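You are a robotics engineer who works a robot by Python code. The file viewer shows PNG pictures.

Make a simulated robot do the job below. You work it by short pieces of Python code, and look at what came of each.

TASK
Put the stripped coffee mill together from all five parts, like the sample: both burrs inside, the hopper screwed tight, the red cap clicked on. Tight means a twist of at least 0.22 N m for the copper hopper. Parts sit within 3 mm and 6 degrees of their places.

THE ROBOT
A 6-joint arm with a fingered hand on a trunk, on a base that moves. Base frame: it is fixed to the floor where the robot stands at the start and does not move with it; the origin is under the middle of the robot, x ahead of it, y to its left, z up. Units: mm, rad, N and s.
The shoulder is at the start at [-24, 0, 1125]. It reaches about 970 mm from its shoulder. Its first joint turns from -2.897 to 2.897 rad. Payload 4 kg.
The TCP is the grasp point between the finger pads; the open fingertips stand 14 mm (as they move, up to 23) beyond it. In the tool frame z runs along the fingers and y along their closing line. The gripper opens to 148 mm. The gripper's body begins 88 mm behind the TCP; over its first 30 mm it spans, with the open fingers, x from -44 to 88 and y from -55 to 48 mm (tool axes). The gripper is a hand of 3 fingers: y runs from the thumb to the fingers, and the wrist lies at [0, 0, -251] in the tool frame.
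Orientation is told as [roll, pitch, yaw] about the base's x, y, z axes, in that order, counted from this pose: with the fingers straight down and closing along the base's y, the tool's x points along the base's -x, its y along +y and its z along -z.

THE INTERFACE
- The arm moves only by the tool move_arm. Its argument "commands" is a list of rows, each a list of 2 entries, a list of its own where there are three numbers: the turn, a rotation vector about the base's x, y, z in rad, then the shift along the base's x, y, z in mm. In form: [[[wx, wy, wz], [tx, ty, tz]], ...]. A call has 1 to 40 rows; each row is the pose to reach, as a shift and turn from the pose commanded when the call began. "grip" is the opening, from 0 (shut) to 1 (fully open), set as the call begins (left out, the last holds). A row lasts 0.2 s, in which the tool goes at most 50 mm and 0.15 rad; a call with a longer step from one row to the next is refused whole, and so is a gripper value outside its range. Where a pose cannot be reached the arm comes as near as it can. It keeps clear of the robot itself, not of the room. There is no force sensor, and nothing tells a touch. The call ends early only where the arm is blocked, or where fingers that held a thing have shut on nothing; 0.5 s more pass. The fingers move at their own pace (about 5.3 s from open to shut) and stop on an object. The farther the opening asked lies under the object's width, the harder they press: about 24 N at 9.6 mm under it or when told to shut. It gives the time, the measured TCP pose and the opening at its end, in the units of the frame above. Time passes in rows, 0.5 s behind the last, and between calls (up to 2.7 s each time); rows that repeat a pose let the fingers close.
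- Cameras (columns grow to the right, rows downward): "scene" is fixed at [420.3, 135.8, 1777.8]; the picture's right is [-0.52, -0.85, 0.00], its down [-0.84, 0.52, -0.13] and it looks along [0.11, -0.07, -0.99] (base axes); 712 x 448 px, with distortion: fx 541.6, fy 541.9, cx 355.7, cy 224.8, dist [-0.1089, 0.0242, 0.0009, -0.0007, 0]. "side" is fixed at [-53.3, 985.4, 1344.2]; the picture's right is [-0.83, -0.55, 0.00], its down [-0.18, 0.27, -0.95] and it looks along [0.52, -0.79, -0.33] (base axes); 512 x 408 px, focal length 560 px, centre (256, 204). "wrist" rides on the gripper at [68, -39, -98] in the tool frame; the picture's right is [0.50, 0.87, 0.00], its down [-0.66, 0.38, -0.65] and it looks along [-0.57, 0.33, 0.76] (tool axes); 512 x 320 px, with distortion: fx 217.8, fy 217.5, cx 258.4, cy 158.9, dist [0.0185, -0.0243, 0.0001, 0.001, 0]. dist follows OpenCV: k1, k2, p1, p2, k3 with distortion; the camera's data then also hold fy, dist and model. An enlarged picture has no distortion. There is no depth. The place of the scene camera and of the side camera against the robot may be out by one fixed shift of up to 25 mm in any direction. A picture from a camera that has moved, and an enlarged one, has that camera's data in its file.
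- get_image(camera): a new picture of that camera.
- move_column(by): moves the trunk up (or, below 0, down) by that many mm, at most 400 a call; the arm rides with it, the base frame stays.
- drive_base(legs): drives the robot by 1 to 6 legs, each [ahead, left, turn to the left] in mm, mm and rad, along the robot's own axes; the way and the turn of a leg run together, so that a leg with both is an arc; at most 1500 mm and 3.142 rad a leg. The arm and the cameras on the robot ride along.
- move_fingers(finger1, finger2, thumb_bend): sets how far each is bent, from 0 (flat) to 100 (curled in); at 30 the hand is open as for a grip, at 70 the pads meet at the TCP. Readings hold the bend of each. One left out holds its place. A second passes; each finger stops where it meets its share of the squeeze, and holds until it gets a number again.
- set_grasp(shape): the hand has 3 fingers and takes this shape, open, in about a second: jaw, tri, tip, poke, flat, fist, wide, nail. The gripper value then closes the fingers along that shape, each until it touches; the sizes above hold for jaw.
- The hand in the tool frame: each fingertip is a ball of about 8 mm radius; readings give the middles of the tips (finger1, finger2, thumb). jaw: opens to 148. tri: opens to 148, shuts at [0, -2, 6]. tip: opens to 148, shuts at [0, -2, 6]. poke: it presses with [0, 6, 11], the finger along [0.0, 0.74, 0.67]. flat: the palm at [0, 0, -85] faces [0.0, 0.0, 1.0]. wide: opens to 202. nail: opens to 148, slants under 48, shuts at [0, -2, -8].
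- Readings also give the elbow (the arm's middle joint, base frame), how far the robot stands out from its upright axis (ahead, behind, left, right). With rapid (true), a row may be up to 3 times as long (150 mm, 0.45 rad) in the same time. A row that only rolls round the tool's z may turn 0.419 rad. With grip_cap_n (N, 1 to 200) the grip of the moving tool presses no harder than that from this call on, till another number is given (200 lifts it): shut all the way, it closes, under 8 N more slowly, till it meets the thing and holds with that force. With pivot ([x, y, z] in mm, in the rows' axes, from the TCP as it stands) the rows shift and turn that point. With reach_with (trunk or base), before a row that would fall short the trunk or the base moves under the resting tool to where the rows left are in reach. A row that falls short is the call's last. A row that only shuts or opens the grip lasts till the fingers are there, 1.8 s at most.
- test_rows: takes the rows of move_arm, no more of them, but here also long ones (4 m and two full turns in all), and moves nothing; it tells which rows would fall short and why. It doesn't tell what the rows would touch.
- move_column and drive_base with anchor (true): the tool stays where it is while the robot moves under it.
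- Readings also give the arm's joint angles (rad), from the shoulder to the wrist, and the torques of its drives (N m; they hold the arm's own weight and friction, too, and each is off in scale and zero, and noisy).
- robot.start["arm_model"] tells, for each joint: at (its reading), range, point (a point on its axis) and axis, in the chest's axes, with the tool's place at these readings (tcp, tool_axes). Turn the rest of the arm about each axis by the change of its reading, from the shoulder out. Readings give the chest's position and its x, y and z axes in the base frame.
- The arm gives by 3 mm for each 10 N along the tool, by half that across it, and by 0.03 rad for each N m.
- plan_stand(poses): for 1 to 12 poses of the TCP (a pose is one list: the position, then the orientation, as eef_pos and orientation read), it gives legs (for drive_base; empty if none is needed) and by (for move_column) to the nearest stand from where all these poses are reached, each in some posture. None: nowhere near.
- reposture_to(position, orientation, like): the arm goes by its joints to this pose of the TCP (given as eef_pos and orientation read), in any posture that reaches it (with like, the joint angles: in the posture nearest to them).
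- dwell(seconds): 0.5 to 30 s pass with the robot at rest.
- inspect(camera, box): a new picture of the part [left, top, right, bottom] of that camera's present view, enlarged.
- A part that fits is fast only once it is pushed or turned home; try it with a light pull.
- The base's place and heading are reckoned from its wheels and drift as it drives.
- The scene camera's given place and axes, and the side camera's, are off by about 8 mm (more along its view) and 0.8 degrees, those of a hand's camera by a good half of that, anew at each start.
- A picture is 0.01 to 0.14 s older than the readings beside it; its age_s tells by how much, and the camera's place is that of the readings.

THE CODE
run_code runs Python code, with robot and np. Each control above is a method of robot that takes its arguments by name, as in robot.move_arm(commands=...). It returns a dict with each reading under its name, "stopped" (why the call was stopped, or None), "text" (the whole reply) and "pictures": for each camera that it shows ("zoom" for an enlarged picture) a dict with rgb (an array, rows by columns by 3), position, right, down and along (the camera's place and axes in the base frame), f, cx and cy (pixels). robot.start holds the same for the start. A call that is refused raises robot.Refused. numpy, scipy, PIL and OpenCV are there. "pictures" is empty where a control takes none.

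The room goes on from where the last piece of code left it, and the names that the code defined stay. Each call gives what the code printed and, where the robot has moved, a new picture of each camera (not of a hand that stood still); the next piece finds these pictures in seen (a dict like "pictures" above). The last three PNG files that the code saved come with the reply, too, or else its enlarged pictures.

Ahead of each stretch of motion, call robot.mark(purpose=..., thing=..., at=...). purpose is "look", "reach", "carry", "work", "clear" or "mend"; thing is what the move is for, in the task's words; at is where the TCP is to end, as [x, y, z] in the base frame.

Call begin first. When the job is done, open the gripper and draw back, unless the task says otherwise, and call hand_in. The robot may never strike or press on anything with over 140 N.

Request:
begin()

```text
The code runs in /workdir/runs/start0.
clock: 0.0
eef_pos: [352.9, -172.6, 1123.1]
orientation: [0.001, 0.0, 0.0]
width: 148.0
shape: jaw
bend: [30.0, 30.0, 30.0]
fingertips: [[70.8, 41.5, 6.2], [-71.0, 41.4, 5.4], [-0.3, -82.4, 5.9]]
joint angles: [0.471, 0.012, 0.0, 1.892, 0.066, 1.119, -2.068]
joint torques: [-0.63, -11.89, 0.91, -8.33, 0.07, 0.0, -0.08]
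elbow: [60.9, -19.0, 1489.9]
trunk travel left (down, up): [-275.0, 42.0]
robot x, y, heading: [1.0, -0.5, 0.004]
stands out: [435.0, 278.0, 353.0, 264.0]
chest position: [-53.6, 0.7, 1129.5]
chest axes: [[0.9912, 0.0, -0.1324], [0.0, 1.0, 0.0], [0.1324, 0.0, 0.9912]]
at 0 s; pictures: scene, wrist, side
```

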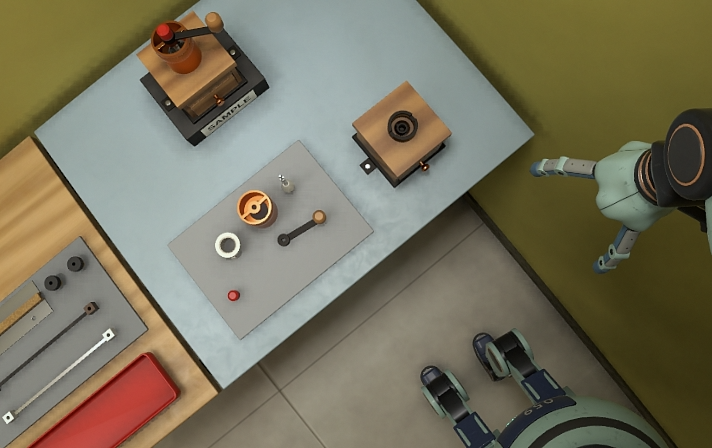

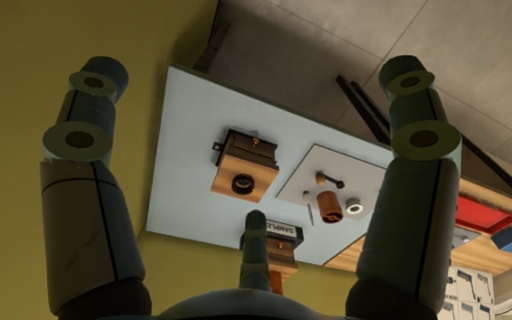

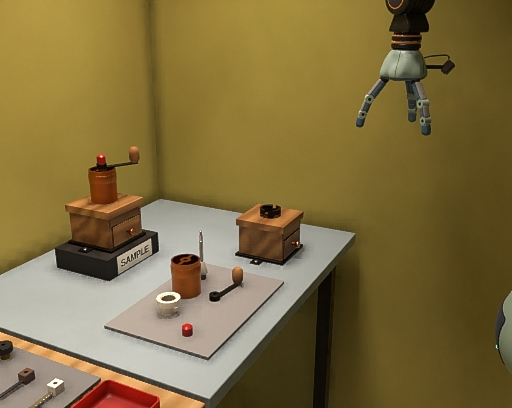

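```python
print(robot.start.keys())
print(robot.start['arm_model'])
from PIL import Image
def sv(r,name):
    p=r['pictures']['zoom']; Image.fromarray(p['rgb']).save(name); return p
z1=sv(robot.inspect(camera='scene',box=[200,160,340,310]),'a.png')
z2=sv(robot.inspect(camera='side',box=[140,220,260,345]),'b.png')
z3=sv(robot.inspect(camera='side',box=[50,135,170,285]),'c.png')
print({k:v for k,v in z1.items() if k!='rgb'}, z1['rgb'].shape)
print({k:v for k,v in robot.start['pictures']['scene'].items() if k!='rgb'})
```

```text
dict_keys(['stopped', 'text', 'clock', 'eef_pos', 'orientation', 'width', 'shape', 'bend', 'fingertips', 'joint angles', 'joint torques', 'elbow', 'trunk travel left (down, up)', 'robot x, y, heading', 'stands out', 'chest position', 'chest axes', 'pictures', 'arm_model'])
{'at': [0.47141, 0.01274, 0.0, 1.89159, 0.06702, 1.11928, -2.06787], 'range': [[-2.86234, 2.86234], [-1.46608, 2.05949], [0.0, 0.0], [0.03491, 2.56563], [-2.86234, 2.86234], [-2.00713, 2.00713], [-3.00197, 3.00197]], 'point': [[30.0, 0.0, -167.5], [30.0, 0.0, 0.0], [31.3, -0.7, 112.3], [68.1, -19.4, 373.9], [172.3, -72.6, 373.6], [370.2, -173.4, 296.6], [379.4, -173.4, 227.2]], 'axis': [[0.0, 0.0, -1.0], [0.4542, 0.8909, 0.0], [0.0, 0.0, 0.0], [0.4542, 0.8909, 0.0], [0.8417, -0.4292, -0.3275], [0.4727, 0.8789, 0.0632], [0.1327, -0.0001, -0.9912]], 'slides': [False, False, False, False, False, False, False], 'tcp': [403.4, -173.5, 48.1], 'tool_axes': [[-0.9912, 0.0, -0.1327], [0.0, 1.0, -0.0001], [0.1327, -0.0001, -0.9912]]}
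{'position': array([ 420.3,  135.8, 1777.8]), 'right': array([-0.5241, -0.8517,  0.    ]), 'down': array([-0.8447,  0.5198, -0.1276]), 'along': array([ 0.1087, -0.0669, -0.9918]), 'f': 1605.2, 'cx': 612.5, 'cy': 194.0, 'age_s': 0.124} (449, 712, 3)
{'position': array([ 420.3,  135.8, 1777.8]), 'right': array([-0.5241, -0.8517,  0.    ]), 'down': array([-0.8447,  0.5198, -0.1276]), 'along': array([ 0.1087, -0.0669, -0.9918]), 'f': 541.6, 'cx': 355.7, 'cy': 224.8, 'fy': 541.9, 'dist': array([-0.1089,  0.0242,  0.0009, -0.0007,  0.    ]), 'model': 'radial', 'age_s': 0.124}
at 0 s; pictures: a.png, b.png, c.png
```

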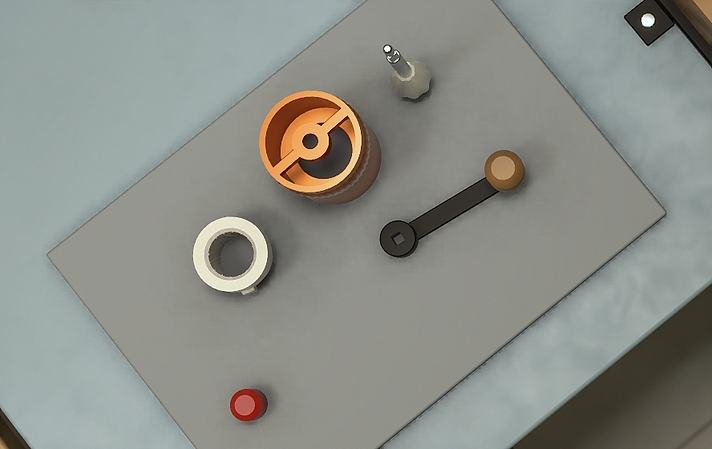

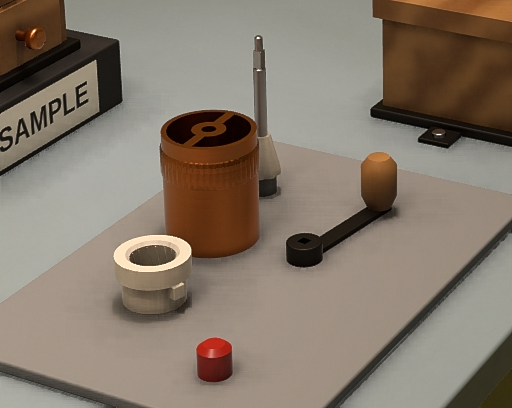

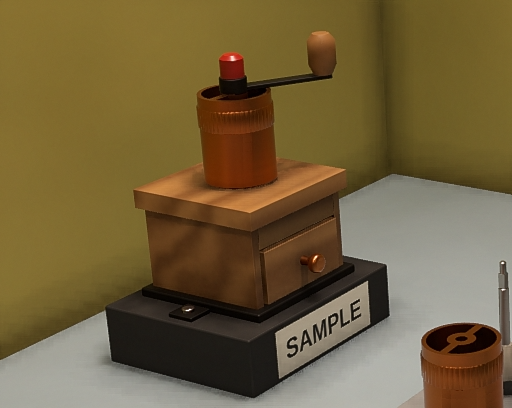

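```python
z4=sv(robot.inspect(camera='scene',box=[372,100,432,150]),'a.png')
z5=sv(robot.inspect(camera='side',box=[240,190,300,238]),'b.png')
z6=sv(robot.inspect(camera='wrist',box=[205,150,285,210]),'c.png')
for z in (z4,z5,z6): print({k:v for k,v in z.items() if k!='rgb'})
```

```text
{'position': array([ 420.3,  135.8, 1777.8]), 'right': array([-0.5241, -0.8517,  0.    ]), 'down': array([-0.8447,  0.5198, -0.1276]), 'along': array([ 0.1087, -0.0669, -0.9918]), 'f': 4780.1, 'cx': -55.9, 'cy': 1110.6, 'age_s': 0.124}
{'position': array([ -53.3,  985.4, 1344.2]), 'right': array([-0.8324, -0.5541,  0.    ]), 'down': array([-0.1806,  0.2713, -0.9454]), 'along': array([ 0.5239, -0.787 , -0.3259]), 'f': 4764.1, 'cx': 137.0, 'cy': 119.0, 'age_s': 0.103}
{'position': array([ 284.8, -212.7, 1221.5]), 'right': array([-4.997e-01,  8.662e-01, -8.000e-04]), 'down': array([0.6547, 0.3783, 0.6545]), 'along': array([ 0.5672,  0.3265, -0.7561]), 'f': 1160.8, 'cx': 327.3, 'cy': 47.5, 'age_s': 0.134}
at 0 s; pictures: a.png, b.png, c.png
```

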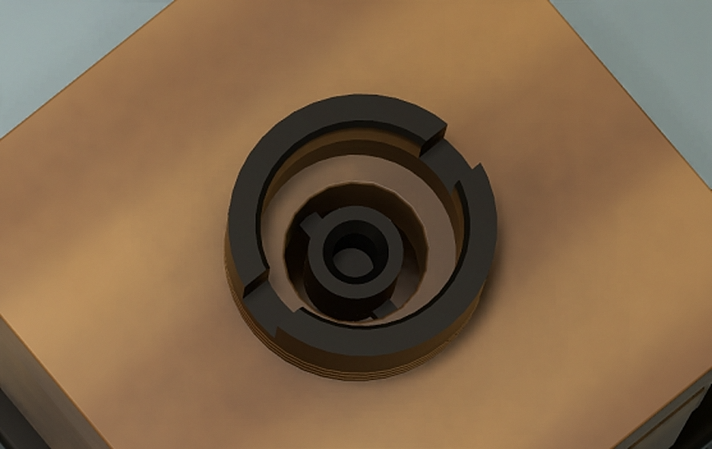

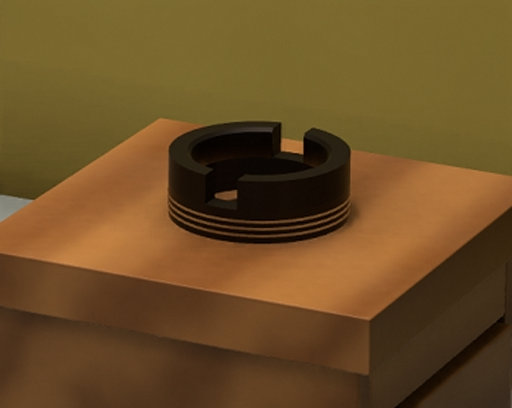

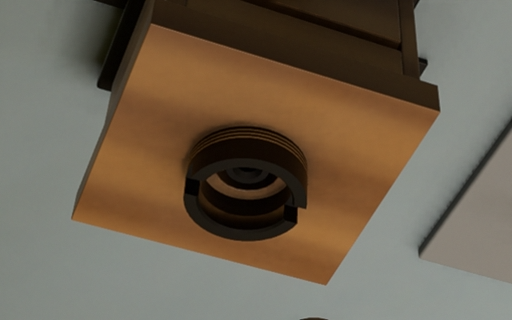

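```python
z7=sv(robot.inspect(camera='scene',box=[205,225,255,265]),'a.png')
z8=sv(robot.inspect(camera='side',box=[145,285,195,325]),'b.png')
z9=sv(robot.inspect(camera='side',box=[170,225,235,285]),'c.png')
for z in (z7,z8,z9): print({k:v for k,v in z.items() if k!='rgb'})
```

```text
{'position': array([ 420.3,  135.8, 1777.8]), 'right': array([-0.5241, -0.8517,  0.    ]), 'down': array([-0.8447,  0.5198, -0.1276]), 'along': array([ 0.1087, -0.0669, -0.9918]), 'f': 6039.6, 'cx': 1766.4, 'cy': -2.0, 'age_s': 0.124}
{'position': array([ -53.3,  985.4, 1344.2]), 'right': array([-0.8324, -0.5541,  0.    ]), 'down': array([-0.1806,  0.2713, -0.9454]), 'along': array([ 0.5239, -0.787 , -0.3259]), 'f': 5717.0, 'cx': 1133.2, 'cy': -826.2, 'age_s': 0.103}
{'position': array([ -53.3,  985.4, 1344.2]), 'right': array([-0.8324, -0.5541,  0.    ]), 'down': array([-0.1806,  0.2713, -0.9454]), 'along': array([ 0.5239, -0.787 , -0.3259]), 'f': 3811.3, 'cx': 619.8, 'cy': -142.8, 'age_s': 0.103}
at 0 s; pictures: a.png, b.png, c.png
```

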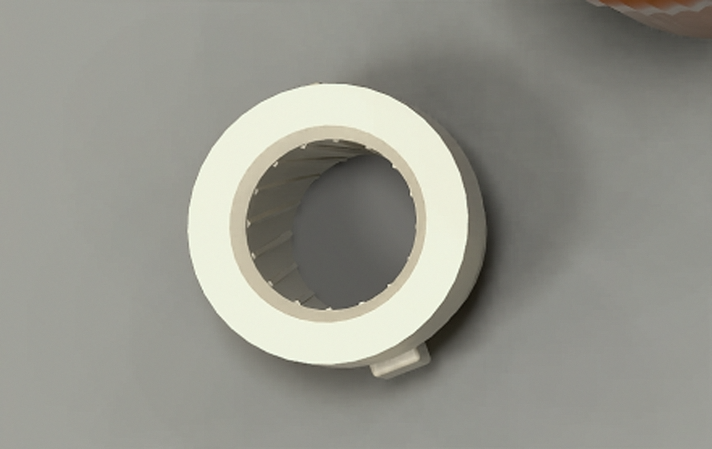

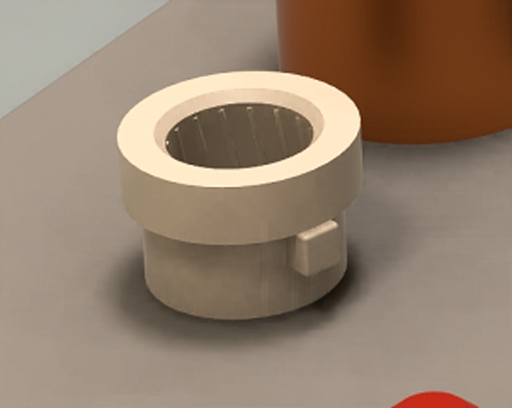

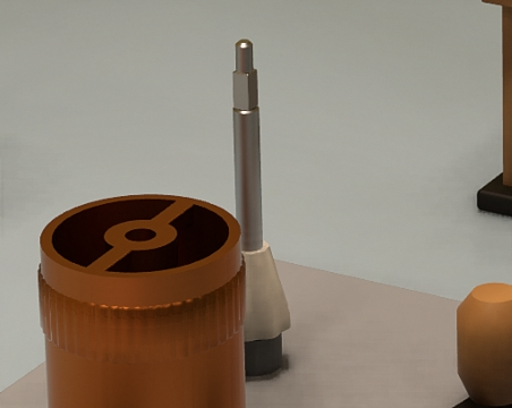

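```python
z10=sv(robot.inspect(camera='scene',box=[265,165,310,200]),'a.png')
z11=sv(robot.inspect(camera='scene',box=[270,205,335,252]),'b.png')
z12=sv(robot.inspect(camera='wrist',box=[295,165,375,230]),'c.png')
for z in (z10,z11,z12): print({k:v for k,v in z.items() if k!='rgb'})
```

```text
{'position': array([ 420.3,  135.8, 1777.8]), 'right': array([-0.5241, -0.8517,  0.    ]), 'down': array([-0.8447,  0.5198, -0.1276]), 'along': array([ 0.1087, -0.0669, -0.9918]), 'f': 6887.6, 'cx': 1225.7, 'cy': 764.1, 'age_s': 0.124}
{'position': array([ 420.3,  135.8, 1777.8]), 'right': array([-0.5241, -0.8517,  0.    ]), 'down': array([-0.8447,  0.5198, -0.1276]), 'along': array([ 0.1087, -0.0669, -0.9918]), 'f': 5168.8, 'cx': 864.6, 'cy': 189.1, 'age_s': 0.124}
{'position': array([ 284.8, -212.7, 1221.5]), 'right': array([-4.997e-01,  8.662e-01, -8.000e-04]), 'down': array([0.6547, 0.3783, 0.6545]), 'along': array([ 0.5672,  0.3265, -0.7561]), 'f': 1072.2, 'cx': -119.5, 'cy': -29.9, 'age_s': 0.134}
at 0 s; pictures: a.png, b.png, c.png
```

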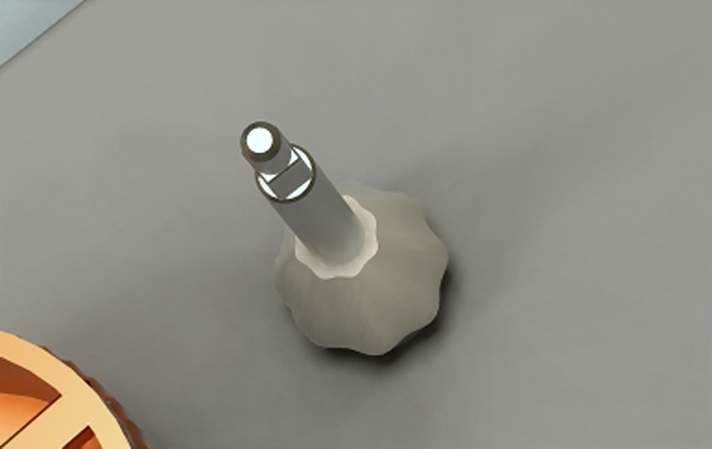

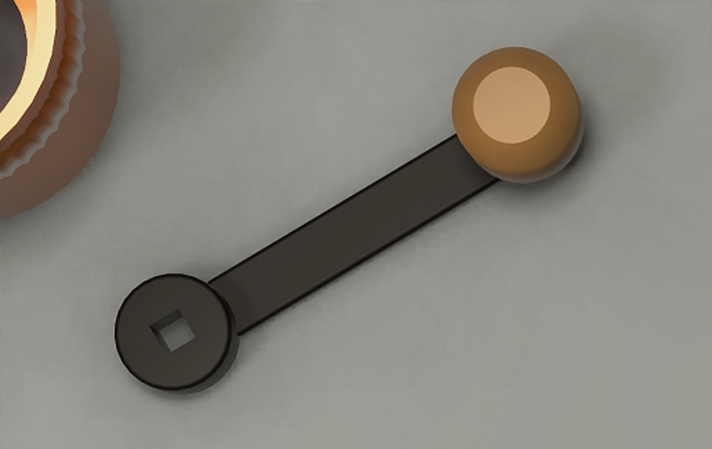

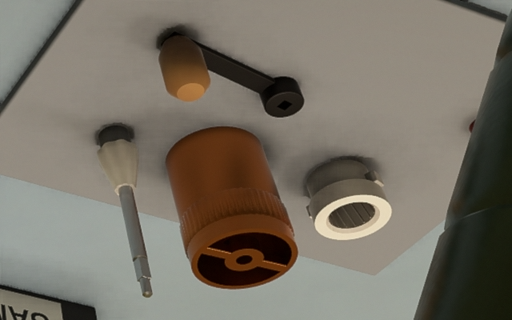

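```python
import cv2, json
from scipy.spatial.transform import Rotation as Rot
from scipy.optimize import least_squares
Z={}
def zoom(cam,box,key,fn=None):
    r=robot.inspect(camera=cam,box=[int(round(b)) for b in box]); p=r['pictures']['zoom']; p['cam']=cam; Z[key]=p
    if fn: Image.fromarray(p['rgb']).save(fn)
    return p
for k,z,c in [('z1',z1,'scene'),('z2',z2,'side'),('z3',z3,'side'),('z4',z4,'scene'),('z5',z5,'side'),('z6',z6,'wrist'),('z7',z7,'scene'),('z8',z8,'side'),('z9',z9,'side'),('z10',z10,'scene'),('z11',z11,'scene'),('z12',z12,'wrist')]:
    z['cam']=c; Z[k]=z
zoom('scene',[335,72,470,192],'s_box','a.png')
zoom('side',[225,192,315,272],'d_box','b.png')
zoom('wrist',[195,120,295,210],'w_box','c.png')
```

```text
at 0 s; pictures: a.png, b.png, c.png
```

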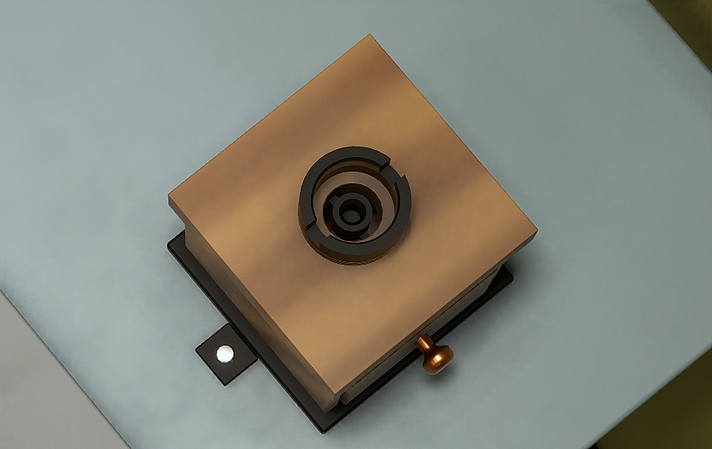

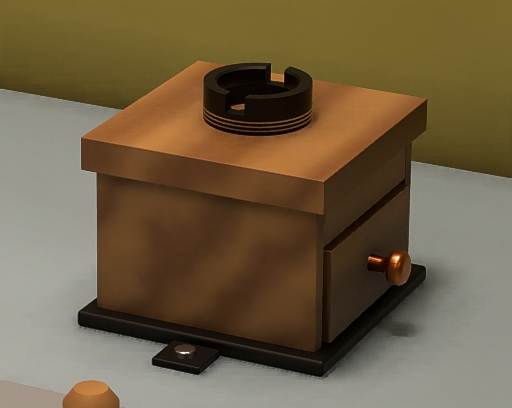

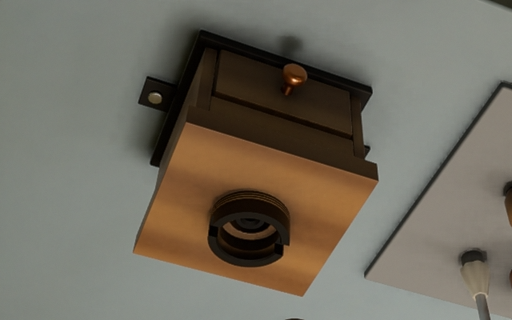

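```python
zoom('scene',[515,135,665,285],'s_hand','a.png')
zoom('side',[345,45,465,145],'d_hand','b.png')
zoom('scene',[135,0,265,100],'s_samp','c.png')
```

```text
at 0 s; pictures: a.png, b.png, c.png
```

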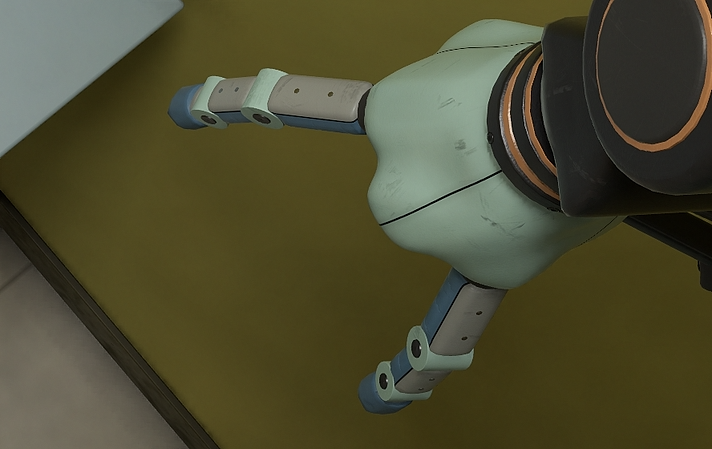

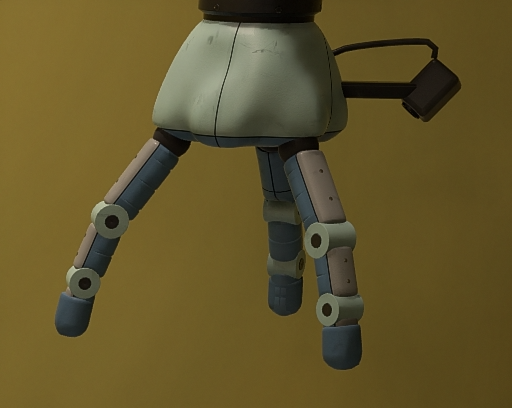

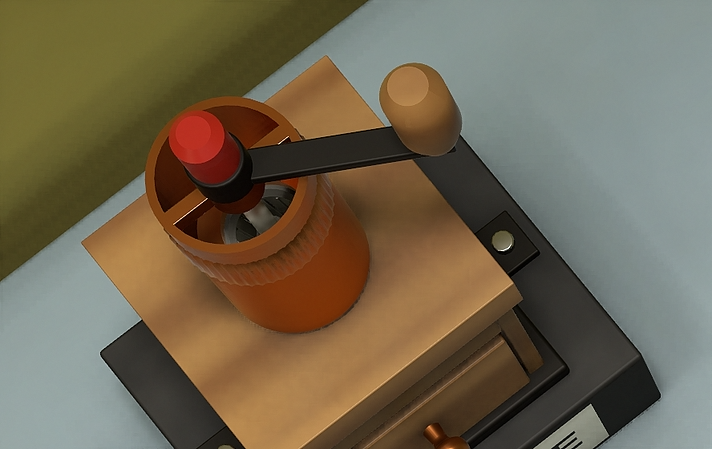

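```python
def montage(keys,fn,cols=2):
    ims=[Z[k]['rgb'] for k in keys]
    h=max(i.shape[0] for i in ims); w=max(i.shape[1] for i in ims)
    rows=(len(ims)+cols-1)//cols
    M=np.zeros((rows*h,cols*w,3),np.uint8)
    for n,i in enumerate(ims):
        M[(n//cols)*h:(n//cols)*h+i.shape[0],(n%cols)*w:(n%cols)*w+i.shape[1]]=i
    Image.fromarray(M).save(fn)
zoom('scene',[155,130,385,350],'s_mat','a.png')
zoom('side',[95,225,295,370],'d_mat','b.png')
zoom('wrist',[135,55,395,275],'w_mat','c.png')
```

```text
at 0 s; pictures: a.png, b.png, c.png
```

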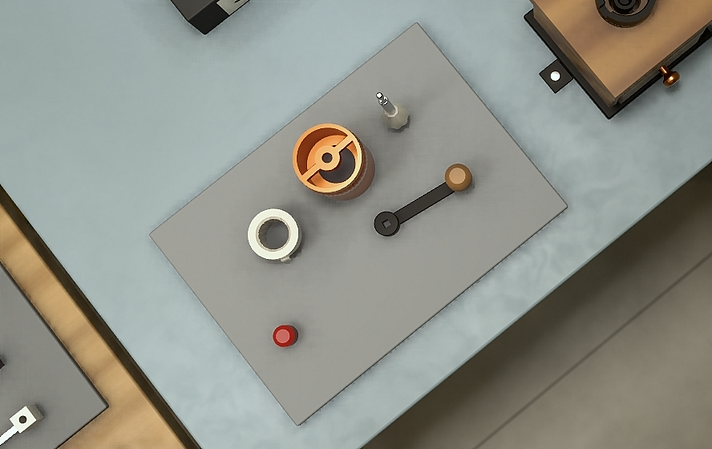

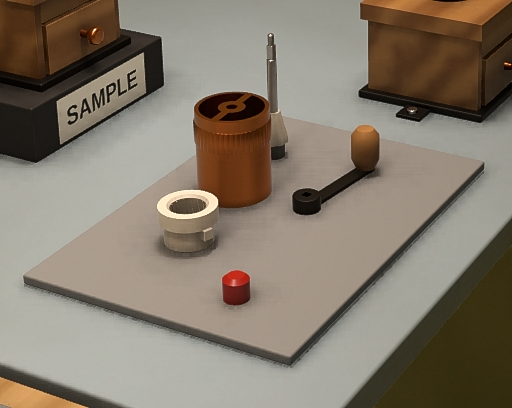

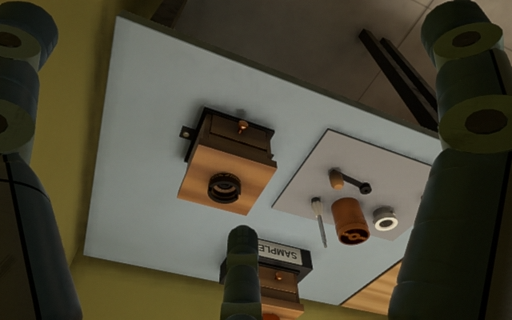

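```python
R0=np.diag([-1.,1,-1])
def Rtool(o): return Rot.from_euler('xyz',o).as_matrix()@R0
st=robot.start
for k in Z:
    if Z[k]['cam']=='wrist': Z[k]['Rt']=Rtool(st['orientation'])
CAL={'scene':np.zeros(6),'side':np.zeros(6),'wrist':np.zeros(6)}
def camRT(p,cal=None):
    cal=cal or CAL
    c=cal[p['cam']]
    R=np.stack([p['right'],p['down'],p['along']],1)
    U,_,Vt=np.linalg.svd(R); R=U@Vt
    pos=np.array(p['position'],float)+R@c[:3]
    return R@Rot.from_rotvec(c[3:]).as_matrix(),pos
def proj(p,X,cal=None):
    if isinstance(p,str): p=Z[p]
    R,t=camRT(p,cal); q=(np.asarray(X,float)-t)@R
    return np.stack([p['cx']+p['f']*q[...,0]/q[...,2],p['cy']+p['f']*q[...,1]/q[...,2]],-1)
def ray(p,uv,cal=None):
    if isinstance(p,str): p=Z[p]
    R,t=camRT(p,cal); d=R@np.array([(uv[0]-p['cx'])/p['f'],(uv[1]-p['cy'])/p['f'],1]); return t,d/np.linalg.norm(d)
def onz(p,uv,z):
    t,d=ray(p,uv); return t+d*(z-t[2])/d[2]
def tri(obs):
    A=np.zeros((3,3));b=np.zeros(3)
    for k,uv in obs:
        t,d=ray(k,uv); M=np.eye(3)-np.outer(d,d); A+=M;b+=M@t
    return np.linalg.solve(A,b)
OBS={
'A':[('s_box',(370,33)),('d_box',(199,61)),('w_box',(133,252))],
'B':[('s_box',(537,231)),('d_box',(427,99)),('w_box',(187,122))],
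'C':[('s_box',(335,394)),('d_box',(324,181)),('w_box',(378,181))],
'D':[('s_box',(168,194)),('d_box',(81,137)),('w_box',(302,296))],
'screw':[('s_box',(225,354)),('d_box',(185,349))],
'mFL':[('z1',(47,255)),('d_mat',(23,276)),('z12',(376,274))],
'mNR':[('z1',(666,213)),('d_mat',(484,162)),('w_box',(502,86))],
'mFR':[('s_mat',(418,22)),('w_box',(365,277))],
'mNL':[('s_mat',(298,425)),('d_mat',(291,358))],
'shaft':[('z10',(259,139)),('z9',(244,41)),('z12',(147,295))],
'knob':[('z11',(511,105)),('z2',(378,157)),('z12',(191,92))],
'hop':[('z1',(310,142)),('z9',(141,235)),('z12',(244,260))],
'ring':[('z7',(328,224)),('z8',(239,129)),('z12',(353,217))],
'hub':[('z11',(173,331)),('z2',(304,241)),('z12',(284,104))],
'cap':[('z1',(245,405)),('z2',(214,343))],
'scap':[('s_samp',(194,133)),('z3',(231,56))],
'sknob':[('s_samp',(407,87)),('z3',(320,34))],
'sB':[('s_samp',(522,298)),('z3',(346,169))],
'sD':[('s_samp',(82,243)),('z3',(134,190))],
}
def tips(r):
    return np.array(r['eef_pos'])+np.array(r['fingertips'])@Rtool(r['orientation']).T
T=tips(st)
KNOWN=[(T[1],'s_hand',(186,107),2.0),(T[0],'s_hand',(380,393),2.0),(T[1],'d_hand',(72,320),2.0),(T[0],'d_hand',(342,351),2.0),(T[2],'d_hand',(285,300),2.0)]
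LEVEL=[['A','B','C','D'],['mFL','mNR','mFR','mNL'],['sB','sD']]
def bundle(verbose=True):
    global CAL,P
    names=list(OBS); X0=np.array([tri(OBS[n]) for n in names])
    cams=['scene','side','wrist']
    def f(x):
        cal={c:x[6*i:6*i+6] for i,c in enumerate(cams)}; X=dict(zip(names,x[18:].reshape(-1,3)))
        r=[]
        for n in names:
            for k,uv in OBS[n]:
                p=Z[k]; d=np.linalg.norm(X[n]-p['position'])
                s=max(1.0,0.2*p['f']/d)
                r+=list((proj(p,X[n],cal)-uv)/s)
        for Xk,k,uv,s in KNOWN:
            p=Z[k]; d=np.linalg.norm(Xk-p['position'])
            r+=list((proj(p,Xk,cal)-uv)*d/p['f']/s)
        for L in LEVEL:
            z=np.array([X[n][2] for n in L]); r+=list((z-z.mean())/0.1)
        for c in cams:
            s=(15,0.014) if c!='wrist' else (4,0.008)
            r+=list(cal[c][:3]/s[0])+list(cal[c][3:]/s[1])
        return np.array(r)
    x0=np.concatenate([CAL[c] for c in cams]+[X0.ravel()])
    s=least_squares(f,x0,x_scale=np.concatenate([[1,1,1,1e-3,1e-3,1e-3]*3,np.ones(X0.size)]))
    CAL={c:s.x[6*i:6*i+6] for i,c in enumerate(cams)}; P=dict(zip(names,s.x[18:].reshape(-1,3)))
    sd=np.sqrt(np.diag(np.linalg.inv(s.jac.T@s.jac)))
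    if verbose:
        print('cost',s.cost,len(s.fun))
        for i,c in enumerate(cams): print(c,CAL[c].round(4),sd[6*i:6*i+6].round(4))
        for i,n in enumerate(names): print(n,P[n].round(1),sd[18+3*i:21+3*i].round(1),[tuple((proj(k,P[n])-uv).round(1).tolist()) for k,uv in OBS[n]])
        for Xk,k,uv,s_ in KNOWN: print(k,(proj(k,Xk)-uv).round(1))
np.set_printoptions(suppress=True,linewidth=160)
bundle()
```

```text
cost 21.41132274979716 136
scene [ 9.5677 -2.0378  3.9876 -0.0186 -0.0144  0.0019] [3.5626 3.8495 5.303  0.005  0.0036 0.0051]
side [ 4.7242  0.186   8.8455  0.0013 -0.0029 -0.0064] [6.6929 3.7196 9.4276 0.0029 0.0051 0.0029]
wrist [ 3.4091  0.2929 -3.7074  0.002  -0.0047  0.0002] [1.946  1.9724 1.8636 0.0032 0.0045 0.0043]
A [ 671.8 -117.2  891.4] [3.2 2.5 2.5] [(0.2, 0.6), (-0.5, -0.5), (-0.4, 0.0)]
B [ 553.3 -131.8  891.4] [2.2 2.1 2.5] [(-0.0, 0.1), (-0.1, 0.1), (-0.2, -0.1)]
C [538.  -14.2 891.4] [2.2 2.1 2.5] [(-0.0, -0.3), (0.0, 0.3), (0.1, -0.1)]
D [656.4   1.2 891.4] [3.1 2.5 2.5] [(0.1, -0.0), (-0.0, -0.0), (0.2, 0.2)]
screw [595.3   7.7 805.4] [2.8 2.5 3.2] [(0.2, 0.1), (-0.2, -0.0)]
mFL [664.3 394.8 805.2] [4.3 4.8 3.3] [(-0.3, 0.3), (0.3, 0.4), (-0.6, -0.0)]
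mNR [488.6  60.6 805.2] [2.3 2.4 3.3] [(0.5, -0.5), (0.1, 0.5), (0.5, 0.5)]
mFR [704.3  88.6 805.2] [3.8 3.1 3.3] [(-0.4, 0.5), (-0.6, -0.2)]
mNL [448.3 365.2 805.2] [3.2 4.4 3.3] [(-0.1, 0.5), (-0.1, -0.6)]
shaft [637.  150.1 914.5] [3.2 3.  2.5] [(0.2, -0.2), (-0.1, 0.1), (0.4, 0.1)]
knob [558.2 130.9 844.6] [2.7 2.8 2.9] [(-0.2, 0.1), (0.6, -0.1), (-0.4, -0.0)]
hop [623.2 215.5 878.7] [3.3 3.4 2.7] [(0.2, -0.6), (-0.2, -0.2), (0.6, -0.7)]
ring [600.  293.5 836.5] [3.5 3.9 3. ] [(0.3, 0.0), (-0.2, 0.0), (0.2, 0.1)]
hub [559.1 206.4 818.3] [3.  3.3 3.1] [(0.1, -0.0), (0.1, 0.3), (0.0, 0.3)]
cap [520.9 333.  824.8] [3.3 4.1 3.2] [(-0.2, -0.1), (0.2, 0.0)]
scap [ 884.8  182.7 1045. ] [5.  3.9 2.3] [(0.4, 0.1), (-1.0, -0.5)]
sknob [ 855.5  113.1 1053.3] [4.7 3.4 2.2] [(0.2, 0.1), (-0.5, -0.2)]
sB [826.7 116.4 941.4] [4.5 3.4 2.7] [(-1.8, -0.8), (4.2, 1.7)]
sD [935.4 249.5 941.4] [5.7 4.4 2.7] [(0.4, 0.2), (-0.9, -0.7)]
s_hand [3.3 2.2]
s_hand [-1.9  0.4]
d_hand [ 0.4 -1.4]
d_hand [-1.   0.9]
d_hand [ 0.  -0.8]
at 0 s; pictures: none, as the robot has not moved
```

```python
del OBS['sB']; LEVEL.pop(); bundle(False)
for n in P: print(n,P[n].round(1))
def axz(k,uv,c):
    # height & radial offset of a silhouette point relative to vertical axis through c
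    t,d=ray(k,uv); s=((np.array(c[:2])-t[:2])@d[:2])/(d[:2]@d[:2]); X=t+s*d
    return round(X[2],1),round(float(np.linalg.norm(X[:2]-c[:2])),1)
col=tri([('z4',(363,225)),('z5',(259.5,149)),('z6',(246,200))]);print('collar top',col)
for k,uv in [('z4',(363,225)),('z5',(259.5,149)),('z6',(246,200))]: print(proj(k,col)-uv)
print('collar',[axz('z5',uv,col) for uv in [(168,151),(351,150),(168,213)]])
for uv in [(229,225),(497,225),(257,225),(469,225),(447,124),(481,163),(420,149),(458,180),(243,290),(277,329),(269,268),(302,307)]:
    X=onz('z4',uv,col[2])-col; print(uv,X.round(1),np.hypot(*X[:2]).round(1),np.degrees(np.arctan2(X[1],X[0])).round(1))
print('ring',[axz('z8',uv,P['ring']) for uv in [(117,137),(361,121),(120,192),(144,232),(145,270),(347,258),(154,135),(166,143)]])
print('shaft',[axz('z9',uv,P['shaft']) for uv in [(244,39),(236,47),(253,47),(236,70),(233,72),(257,71),(233,108),(259,109),(263,247),(270,247),(290,322),(282,338),(282,366)]])
print('hopper',[axz('z2',uv,P['hop']) for uv in [(161,131),(258,127),(160,152),(160,172),(166,236),(259,232)]])
print('hopper',[axz('z9',uv,P['hop']) for uv in [(41,240),(242,230),(52,240),(105,236),(125,235),(38,272),(41,318),(46,330)]])
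print('hub',[axz('z2',uv,P['hub']) for uv in [(286,242),(322,241),(287,257)]])
print('knob',[axz('z2',uv,P['knob']) for uv in [(361,170),(396,170),(361,197),(368,207)]])
print('cap',[axz('z2',uv,P['cap']) for uv in [(197,350),(232,350),(198,373),(205,343)]])
print('sample',[axz('z3',uv,P['scap']) for uv in [(219,60),(220,77),(219,80),(219,90),(196,93),(206,178),(276,176)]])
```

```text
A [ 671.7 -117.   891.4]
B [ 553.2 -131.6  891.4]
C [538.  -14.1 891.4]
D [656.3   1.4 891.4]
screw [595.2   7.9 805.4]
mFL [664.4 394.9 805.1]
mNR [488.6  60.8 805.1]
mFR [704.2  88.7 805.1]
mNL [448.3 365.3 805.1]
shaft [637.  150.1 914.4]
knob [558.2 131.  844.6]
hop [623.2 215.5 878.7]
ring [600.1 293.6 836.4]
hub [559.1 206.5 818.3]
cap [520.9 333.1 824.7]
scap [ 884.8  182.5 1044.9]
sknob [ 855.4  112.9 1053.3]
sD [935.6 249.4 940.9]
collar top [604.48512537 -65.12365286 909.94101694]
[-0.49239144  0.72357431]
[0.67451142 0.66493592]
[-0.51275372  0.68000699]
collar [(np.float64(909.4), 25.2), (np.float64(910.4), 24.8), (np.float64(891.3), 25.1)]
(229, 225) [13.2 20.9  0. ] 24.7 57.8
(497, 225) [-13.  -21.2   0. ] 24.9 -121.6
(257, 225) [10.4 16.5  0. ] 19.5 57.7
(469, 225) [-10.3 -16.8   0. ] 19.7 -121.5
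(447, 124) [  8.1 -23.6   0. ] 25.0 -71.0
(481, 163) [ -1.5 -25.    0. ] 25.0 -93.4
(420, 149) [  6.7 -16.8   0. ] 18.1 -68.2
(458, 180) [ -2.  -19.6   0. ] 19.7 -95.8
(243, 290) [ 1.3 25.3  0. ] 25.3 87.0
(277, 329) [-8.2 23.8  0. ] 25.2 109.1
(269, 268) [ 2.3 19.   0. ] 19.1 83.0
(302, 307) [-7.2 17.7  0. ] 19.1 112.0
ring [(np.float64(837.0), 21.9), (np.float64(836.4), 22.1), (np.float64(825.7), 22.0), (np.float64(817.0), 18.1), (np.float64(809.2), 18.3), (np.float64(808.2), 18.5), (np.float64(836.7), 15.3), (np.float64(834.8), 13.2)]
shaft [(np.float64(915.2), 0.0), (np.float64(912.6), 2.5), (np.float64(912.5), 2.6), (np.float64(905.2), 2.7), (np.float64(904.5), 3.6), (np.float64(904.6), 3.6), (np.float64(892.8), 4.0), (np.float64(892.1), 3.9), (np.float64(846.1), 3.9), (np.float64(846.0), 6.1), (np.float64(820.3), 11.6), (np.float64(814.9), 9.0), (np.float64(805.3), 8.8)]
hopper [(np.float64(879.4), 28.6), (np.float64(878.8), 29.5), (np.float64(865.6), 29.8), (np.float64(852.4), 30.4), (np.float64(808.8), 28.7), (np.float64(807.8), 28.2)]
hopper [(np.float64(879.1), 28.6), (np.float64(879.0), 29.2), (np.float64(878.8), 25.5), (np.float64(879.0), 10.3), (np.float64(878.9), 4.6), (np.float64(869.0), 29.9), (np.float64(854.3), 29.7), (np.float64(850.4), 28.5)]
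hub [(np.float64(818.3), 10.8), (np.float64(818.1), 10.7), (np.float64(808.1), 10.4)]
knob [(np.float64(835.7), 11.1), (np.float64(835.4), 10.9), (np.float64(816.8), 11.3), (np.float64(809.7), 6.9)]
cap [(np.float64(821.3), 9.2), (np.float64(819.8), 9.3), (np.float64(807.2), 9.2), (np.float64(825.1), 4.8)]
sample [(np.float64(1042.2), 9.3), (np.float64(1028.2), 9.7), (np.float64(1025.8), 10.7), (np.float64(1017.6), 11.3), (np.float64(1016.5), 29.2), (np.float64(944.9), 27.7), (np.float64(941.8), 27.5)]
at 0 s; pictures: none, as the robot has not moved
```

```python
from scipy.interpolate import PchipInterpolator
CMD={'p':np.array(st['eef_pos'],float),'R':Rot.identity()}
LOG=[]
def RY(yaw,tilt=(0,0)): return Rot.from_rotvec([tilt[0],tilt[1],0])*Rot.from_euler('z',yaw)
CMD['q']=np.array([*st['eef_pos'],0.,0.,0.])  # x y z yaw tiltx tilty
def mkrows(Q):
    q0=CMD['q']; Ri=RY(q0[3],q0[4:]).inv()
    return [[(RY(q[3],q[4:])*Ri).as_rotvec().tolist(),(q[:3]-q0[:3]).tolist()] for q in Q]
def path(wps,v=40,w=0.12,blend=30,ramp=2.0):
    W=[CMD['q'].copy()]
    for p in wps:
        q=W[-1].copy(); q[:len(p)]=p; W.append(q)
    W=np.array(W); pts=[W[0]]
    for i in range(1,len(W)-1):
        a,b,c=W[i-1],W[i],W[i+1]
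        la=np.linalg.norm((b-a)[:3]); lc=np.linalg.norm((c-b)[:3])
        p0=b+(a-b)*min(0.5,blend/max(la,1e-6)); p2=b+(c-b)*min(0.5,blend/max(lc,1e-6))
        for t in np.linspace(0,1,15): pts.append((1-t)**2*p0+2*t*(1-t)*b+t*t*p2)
    pts.append(W[-1]); pts=np.array(pts); d=np.diff(pts,axis=0)
    s=np.concatenate([[0],np.cumsum(np.maximum(np.linalg.norm(d[:,:3],axis=1)/v,np.linalg.norm(d[:,3:],axis=1)/w)+1e-9)])
    S=s[-1]; n=max(1,int(np.ceil(S+min(ramp,S))))
    k=np.arange(n)+0.5; vel=np.minimum(1,np.minimum(k,n-k)/max(min(ramp,n/2),0.5)); u=np.cumsum(vel)/vel.sum()*S
    return np.stack([np.interp(u,s,pts[:,j]) for j in range(6)],1)
def show(r):
    print({k:r.get(k) for k in ['stopped','clock','eef_pos','orientation','width','bend','fingertips','joint angles','joint torques']})
def run(Q,quiet=False,**kw):
    global last
    Q=np.array(Q); r=robot.move_arm(commands=mkrows(Q),**kw); last=r
    CMD['q']=Q[-1].copy(); LOG.append((CMD['q'].copy(),{k:v for k,v in r.items() if k!='pictures'}))
    if r['stopped']: print('STOPPED',r['text'])
    if not quiet: print('cmd',CMD['q'].round(3)); show(r)
    return r
last=st
_z0=zoom
def zoom(cam,box,key,fn=None):
    p=_z0(cam,box,key,fn); p['Rt']=Rtool(last['orientation']); p['tcp']=np.array(last['eef_pos']); return p
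Q=path([[637,150,1000,0.5],[637,150,945,0.5]],blend=60)
print(len(Q)); print(robot.test_rows(commands=mkrows(Q))['text'])
for q in [[637,150,870,0.5],[604,-65,945,0.5],[600,294,840,0.5],[600,294,840,1.6],[604,-65,1040,0.5],[623,215,870,1.2],[604,-65,1085,1.2],[559,206,820,0.5],[521,333,820,0.5]]:
    print(q,robot.test_rows(commands=mkrows([np.array(q+[0,0],float)]))['text'])
```

```text
15
every row is in reach
fingertips at the last pose, as now bent (base frame): [[554.0, 151.0, 939.0], [679.0, 219.0, 939.0], [675.0, 77.0, 939.0]]
[637, 150, 870, 0.5] every row is in reach
fingertips at the last pose, as now bent (base frame): [[554.0, 151.0, 864.0], [679.0, 219.0, 864.0], [675.0, 77.0, 864.0]]
[604, -65, 945, 0.5] every row is in reach
fingertips at the last pose, as now bent (base frame): [[521.0, -64.0, 939.0], [646.0, 4.0, 939.0], [642.0, -138.0, 939.0]]
[600, 294, 840, 0.5] every row is in reach
fingertips at the last pose, as now bent (base frame): [[517.0, 295.0, 834.0], [642.0, 363.0, 834.0], [638.0, 221.0, 834.0]]
[600, 294, 840, 1.6] every row is in reach
fingertips at the last pose, as now bent (base frame): [[560.0, 221.0, 834.0], [556.0, 363.0, 834.0], [681.0, 296.0, 834.0]]
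[604, -65, 1040, 0.5] every row is in reach
fingertips at the last pose, as now bent (base frame): [[521.0, -64.0, 1034.0], [646.0, 4.0, 1034.0], [642.0, -138.0, 1034.0]]
[623, 215, 870, 1.2] every row is in reach
fingertips at the last pose, as now bent (base frame): [[558.0, 163.0, 864.0], [610.0, 295.0, 864.0], [699.0, 184.0, 864.0]]
[604, -65, 1085, 1.2] every row is in reach
fingertips at the last pose, as now bent (base frame): [[539.0, -117.0, 1079.0], [591.0, 15.0, 1079.0], [680.0, -96.0, 1079.0]]
[559, 206, 820, 0.5] every row is in reach
fingertips at the last pose, as now bent (base frame): [[476.0, 207.0, 814.0], [601.0, 275.0, 814.0], [597.0, 133.0, 814.0]]
[521, 333, 820, 0.5] every row is in reach
fingertips at the last pose, as now bent (base frame): [[438.0, 334.0, 814.0], [563.0, 402.0, 814.0], [559.0, 260.0, 814.0]]
at 0 s; pictures: scene, wrist, side
```

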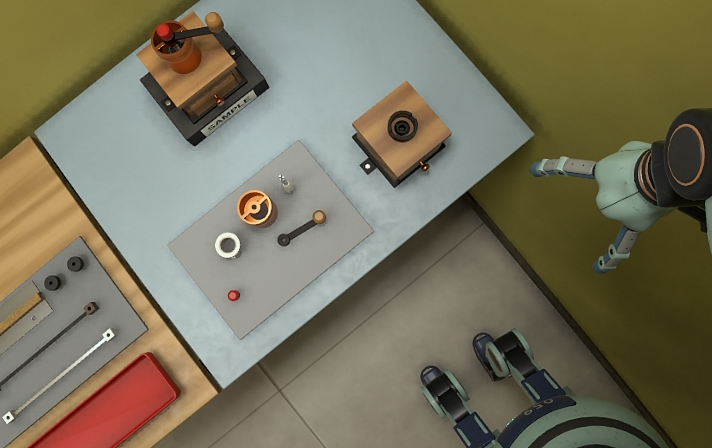

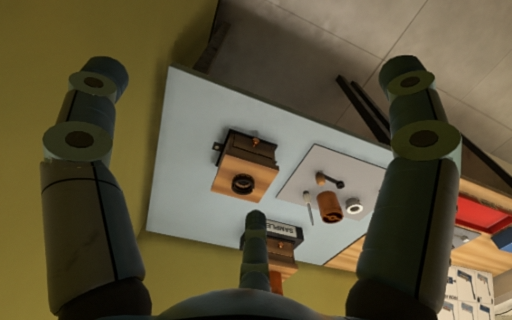

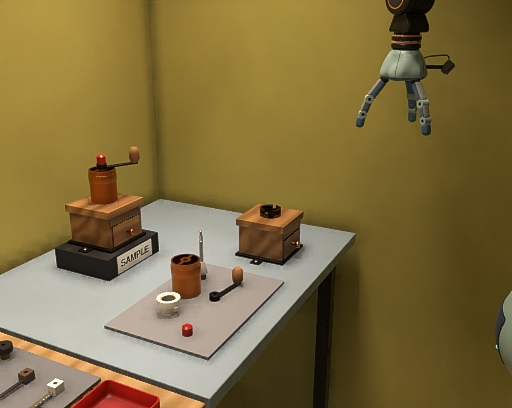

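```python
zoom('wrist',[0,0,512,320],'w0_full')
robot.mark(purpose='reach',thing='cone burr with its shaft',at=[637,150,875])
r=run(path([[637,150,1000,0.5],[637,150,950,0.5]],blend=60),grip=0.25)
zoom('wrist',[0,0,512,320],'w1_full','a.png')
zoom('wrist',[178,60,338,190],'w1_c','b.png')
zoom('side',[160,170,250,270],'d1','c.png')
print(r['text'])
```

```text
cmd [637.  150.  950.    0.5   0.    0. ]
{'stopped': None, 'clock': 3.5, 'eef_pos': [633.8, 146.8, 951.3], 'orientation': [0.005, 0.001, 0.496], 'width': 37.4, 'bend': [60.0, 60.0, 60.0], 'fingertips': [[22.5, 13.3, 4.2], [-23.4, 12.4, 6.4], [-0.1, -26.2, 5.1]], 'joint angles': [-0.225, 0.887, 0.0, 0.916, -0.028, 1.21, -1.833], 'joint torques': [-1.96, -23.97, 1.11, -8.24, 0.07, 0.06, -0.08]}
clock: 3.5
eef_pos: [633.8, 146.8, 951.3]
orientation: [0.005, 0.001, 0.496]
width: 37.4
shape: jaw
bend: [60.0, 60.0, 60.0]
fingertips: [[22.5, 13.3, 4.2], [-23.4, 12.4, 6.4], [-0.1, -26.2, 5.1]]
joint angles: [-0.225, 0.887, 0.0, 0.916, -0.028, 1.21, -1.833]
joint torques: [-1.96, -23.97, 1.11, -8.24, 0.07, 0.06, -0.08]
elbow: [305.5, 69.2, 1289.5]
joints allow a turn about the tool's z of: [4.712, -1.047]
trunk travel left (down, up): [-275.0, 42.0]
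robot x, y, heading: [1.0, -0.5, 0.004]
stands out: [683.0, 278.0, 353.0, 260.0]
chest position: [-53.6, 0.6, 1129.6]
chest axes: [[0.9912, 0.0, -0.1323], [0.0, 1.0, 0.0], [0.1323, 0.0, 0.9912]]
at 4 s; pictures: scene, wrist, side, a.png, b.png, c.png
```

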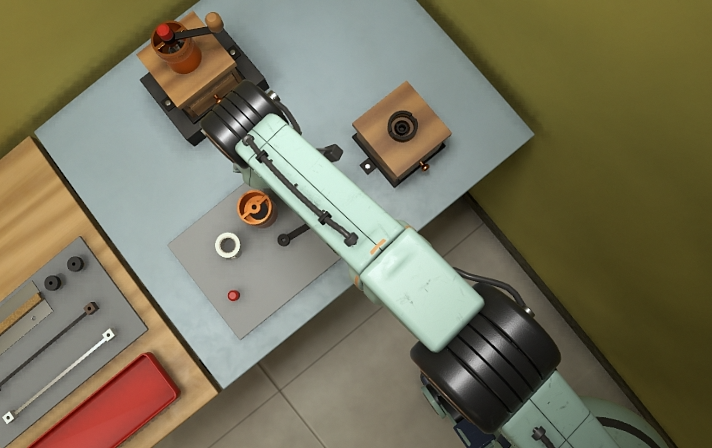

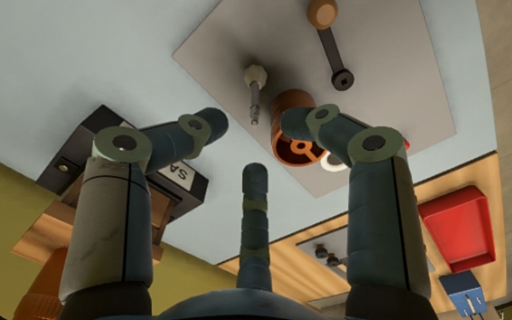

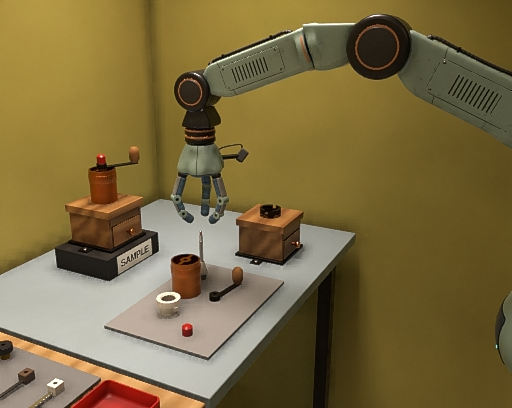

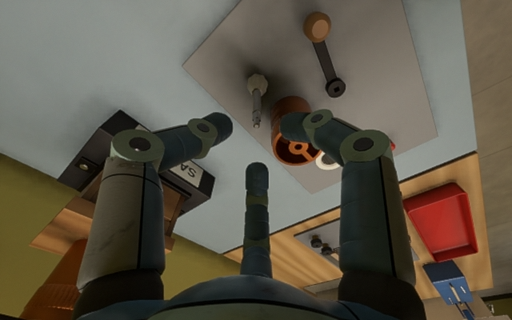

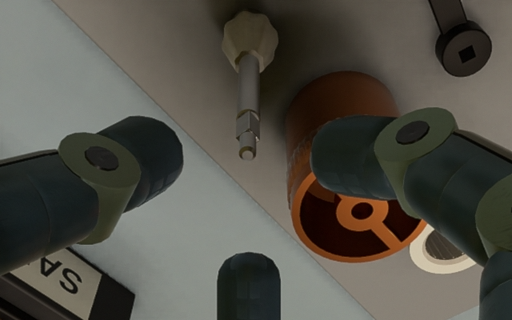

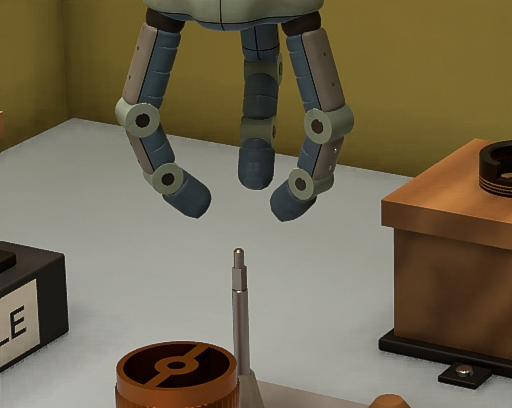

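```python
r=robot.inspect(camera='wrist',box=[215,55,295,135]); print(r['text']); print(r.keys())
print(Z['w1_c']['position'],seen['wrist']['position'],last['pictures']['wrist']['position'])
def pose_from_cam(p):
    Rc=np.stack([p['right'],p['down'],p['along']],1)
    return Rc,np.array(p['position'])
Rc,pc=pose_from_cam(st['pictures']['wrist']); Rt=Rtool(st['orientation']); print(Rt.T@Rc, Rt.T@(pc-st['eef_pos']))
Rc,pc=pose_from_cam(last['pictures']['wrist']); Rt=Rtool(last['orientation']); print(Rt.T@Rc, Rt.T@(pc-last['eef_pos']))
zoom('wrist',[215,55,295,135],'w1_s','a.png')
zoom('wrist',[285,0,385,95],'w1_k','b.png')
zoom('side',[180,195,230,245],'d1b','c.png')
```

```text
4.01 times; it has an f, cx and cy of its own
dict_keys(['stopped', 'text', '4.01 times; it has an f, cx and cy of its own', 'pictures'])
Traceback (most recent call last):
  File "code12", line 3, in <module>
    print(Z['w1_c']['position'],seen['wrist']['position'],last['pictures']['wrist']['position'])
                                                          ~~~~~~~~~~~~~~~~^^^^^^^^^
KeyError: 'wrist'
at 4 s; pictures: 040_zoom.png
```

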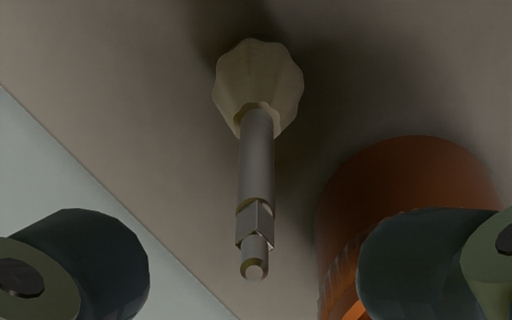

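```python
r=robot.get_image(camera='wrist'); print(r['text'])
def pose_from_cam(p):
    Rc=np.stack([p['right'],p['down'],p['along']],1); U,_,Vt=np.linalg.svd(Rc)
    return U@Vt,np.array(p['position'])
Rc,pc=pose_from_cam(st['pictures']['wrist']); Rt=Rtool(st['orientation']); print(Rt.T@Rc, Rt.T@(pc-st['eef_pos']))
RTC,PTC=Rt.T@Rc, Rt.T@(pc-st['eef_pos'])
def toolpose(p):
    Rc,pc=pose_from_cam(p); Rt=Rc@RTC.T; return Rt,pc-Rt@PTC
for p in (Z['w1_c'],seen['wrist'],r['pictures']['wrist']):
    Rt,t=toolpose(p); print(t.round(1),Rot.from_matrix(Rt@R0).as_euler('xyz').round(4))
zoom('wrist',[215,55,295,135],'w1_s','a.png')
zoom('wrist',[285,0,385,95],'w1_k','b.png')
zoom('side',[180,195,230,245],'d1b','c.png')
```

```text
taken
[[ 0.49969824 -0.65466639 -0.56719801]
 [ 0.86619794  0.37893123  0.32574875]
 [ 0.00167228 -0.65408183  0.75642195]] [ 68.1        -40.00157997 -98.44005079]
[634.8 148.9 951.3] [0.0053 0.0009 0.4944]
[634.8 148.9 951.3] [0.0053 0.0009 0.4944]
[634.8 148.9 951.3] [0.0053 0.0009 0.4944]
at 4 s; pictures: a.png, b.png, c.png
```

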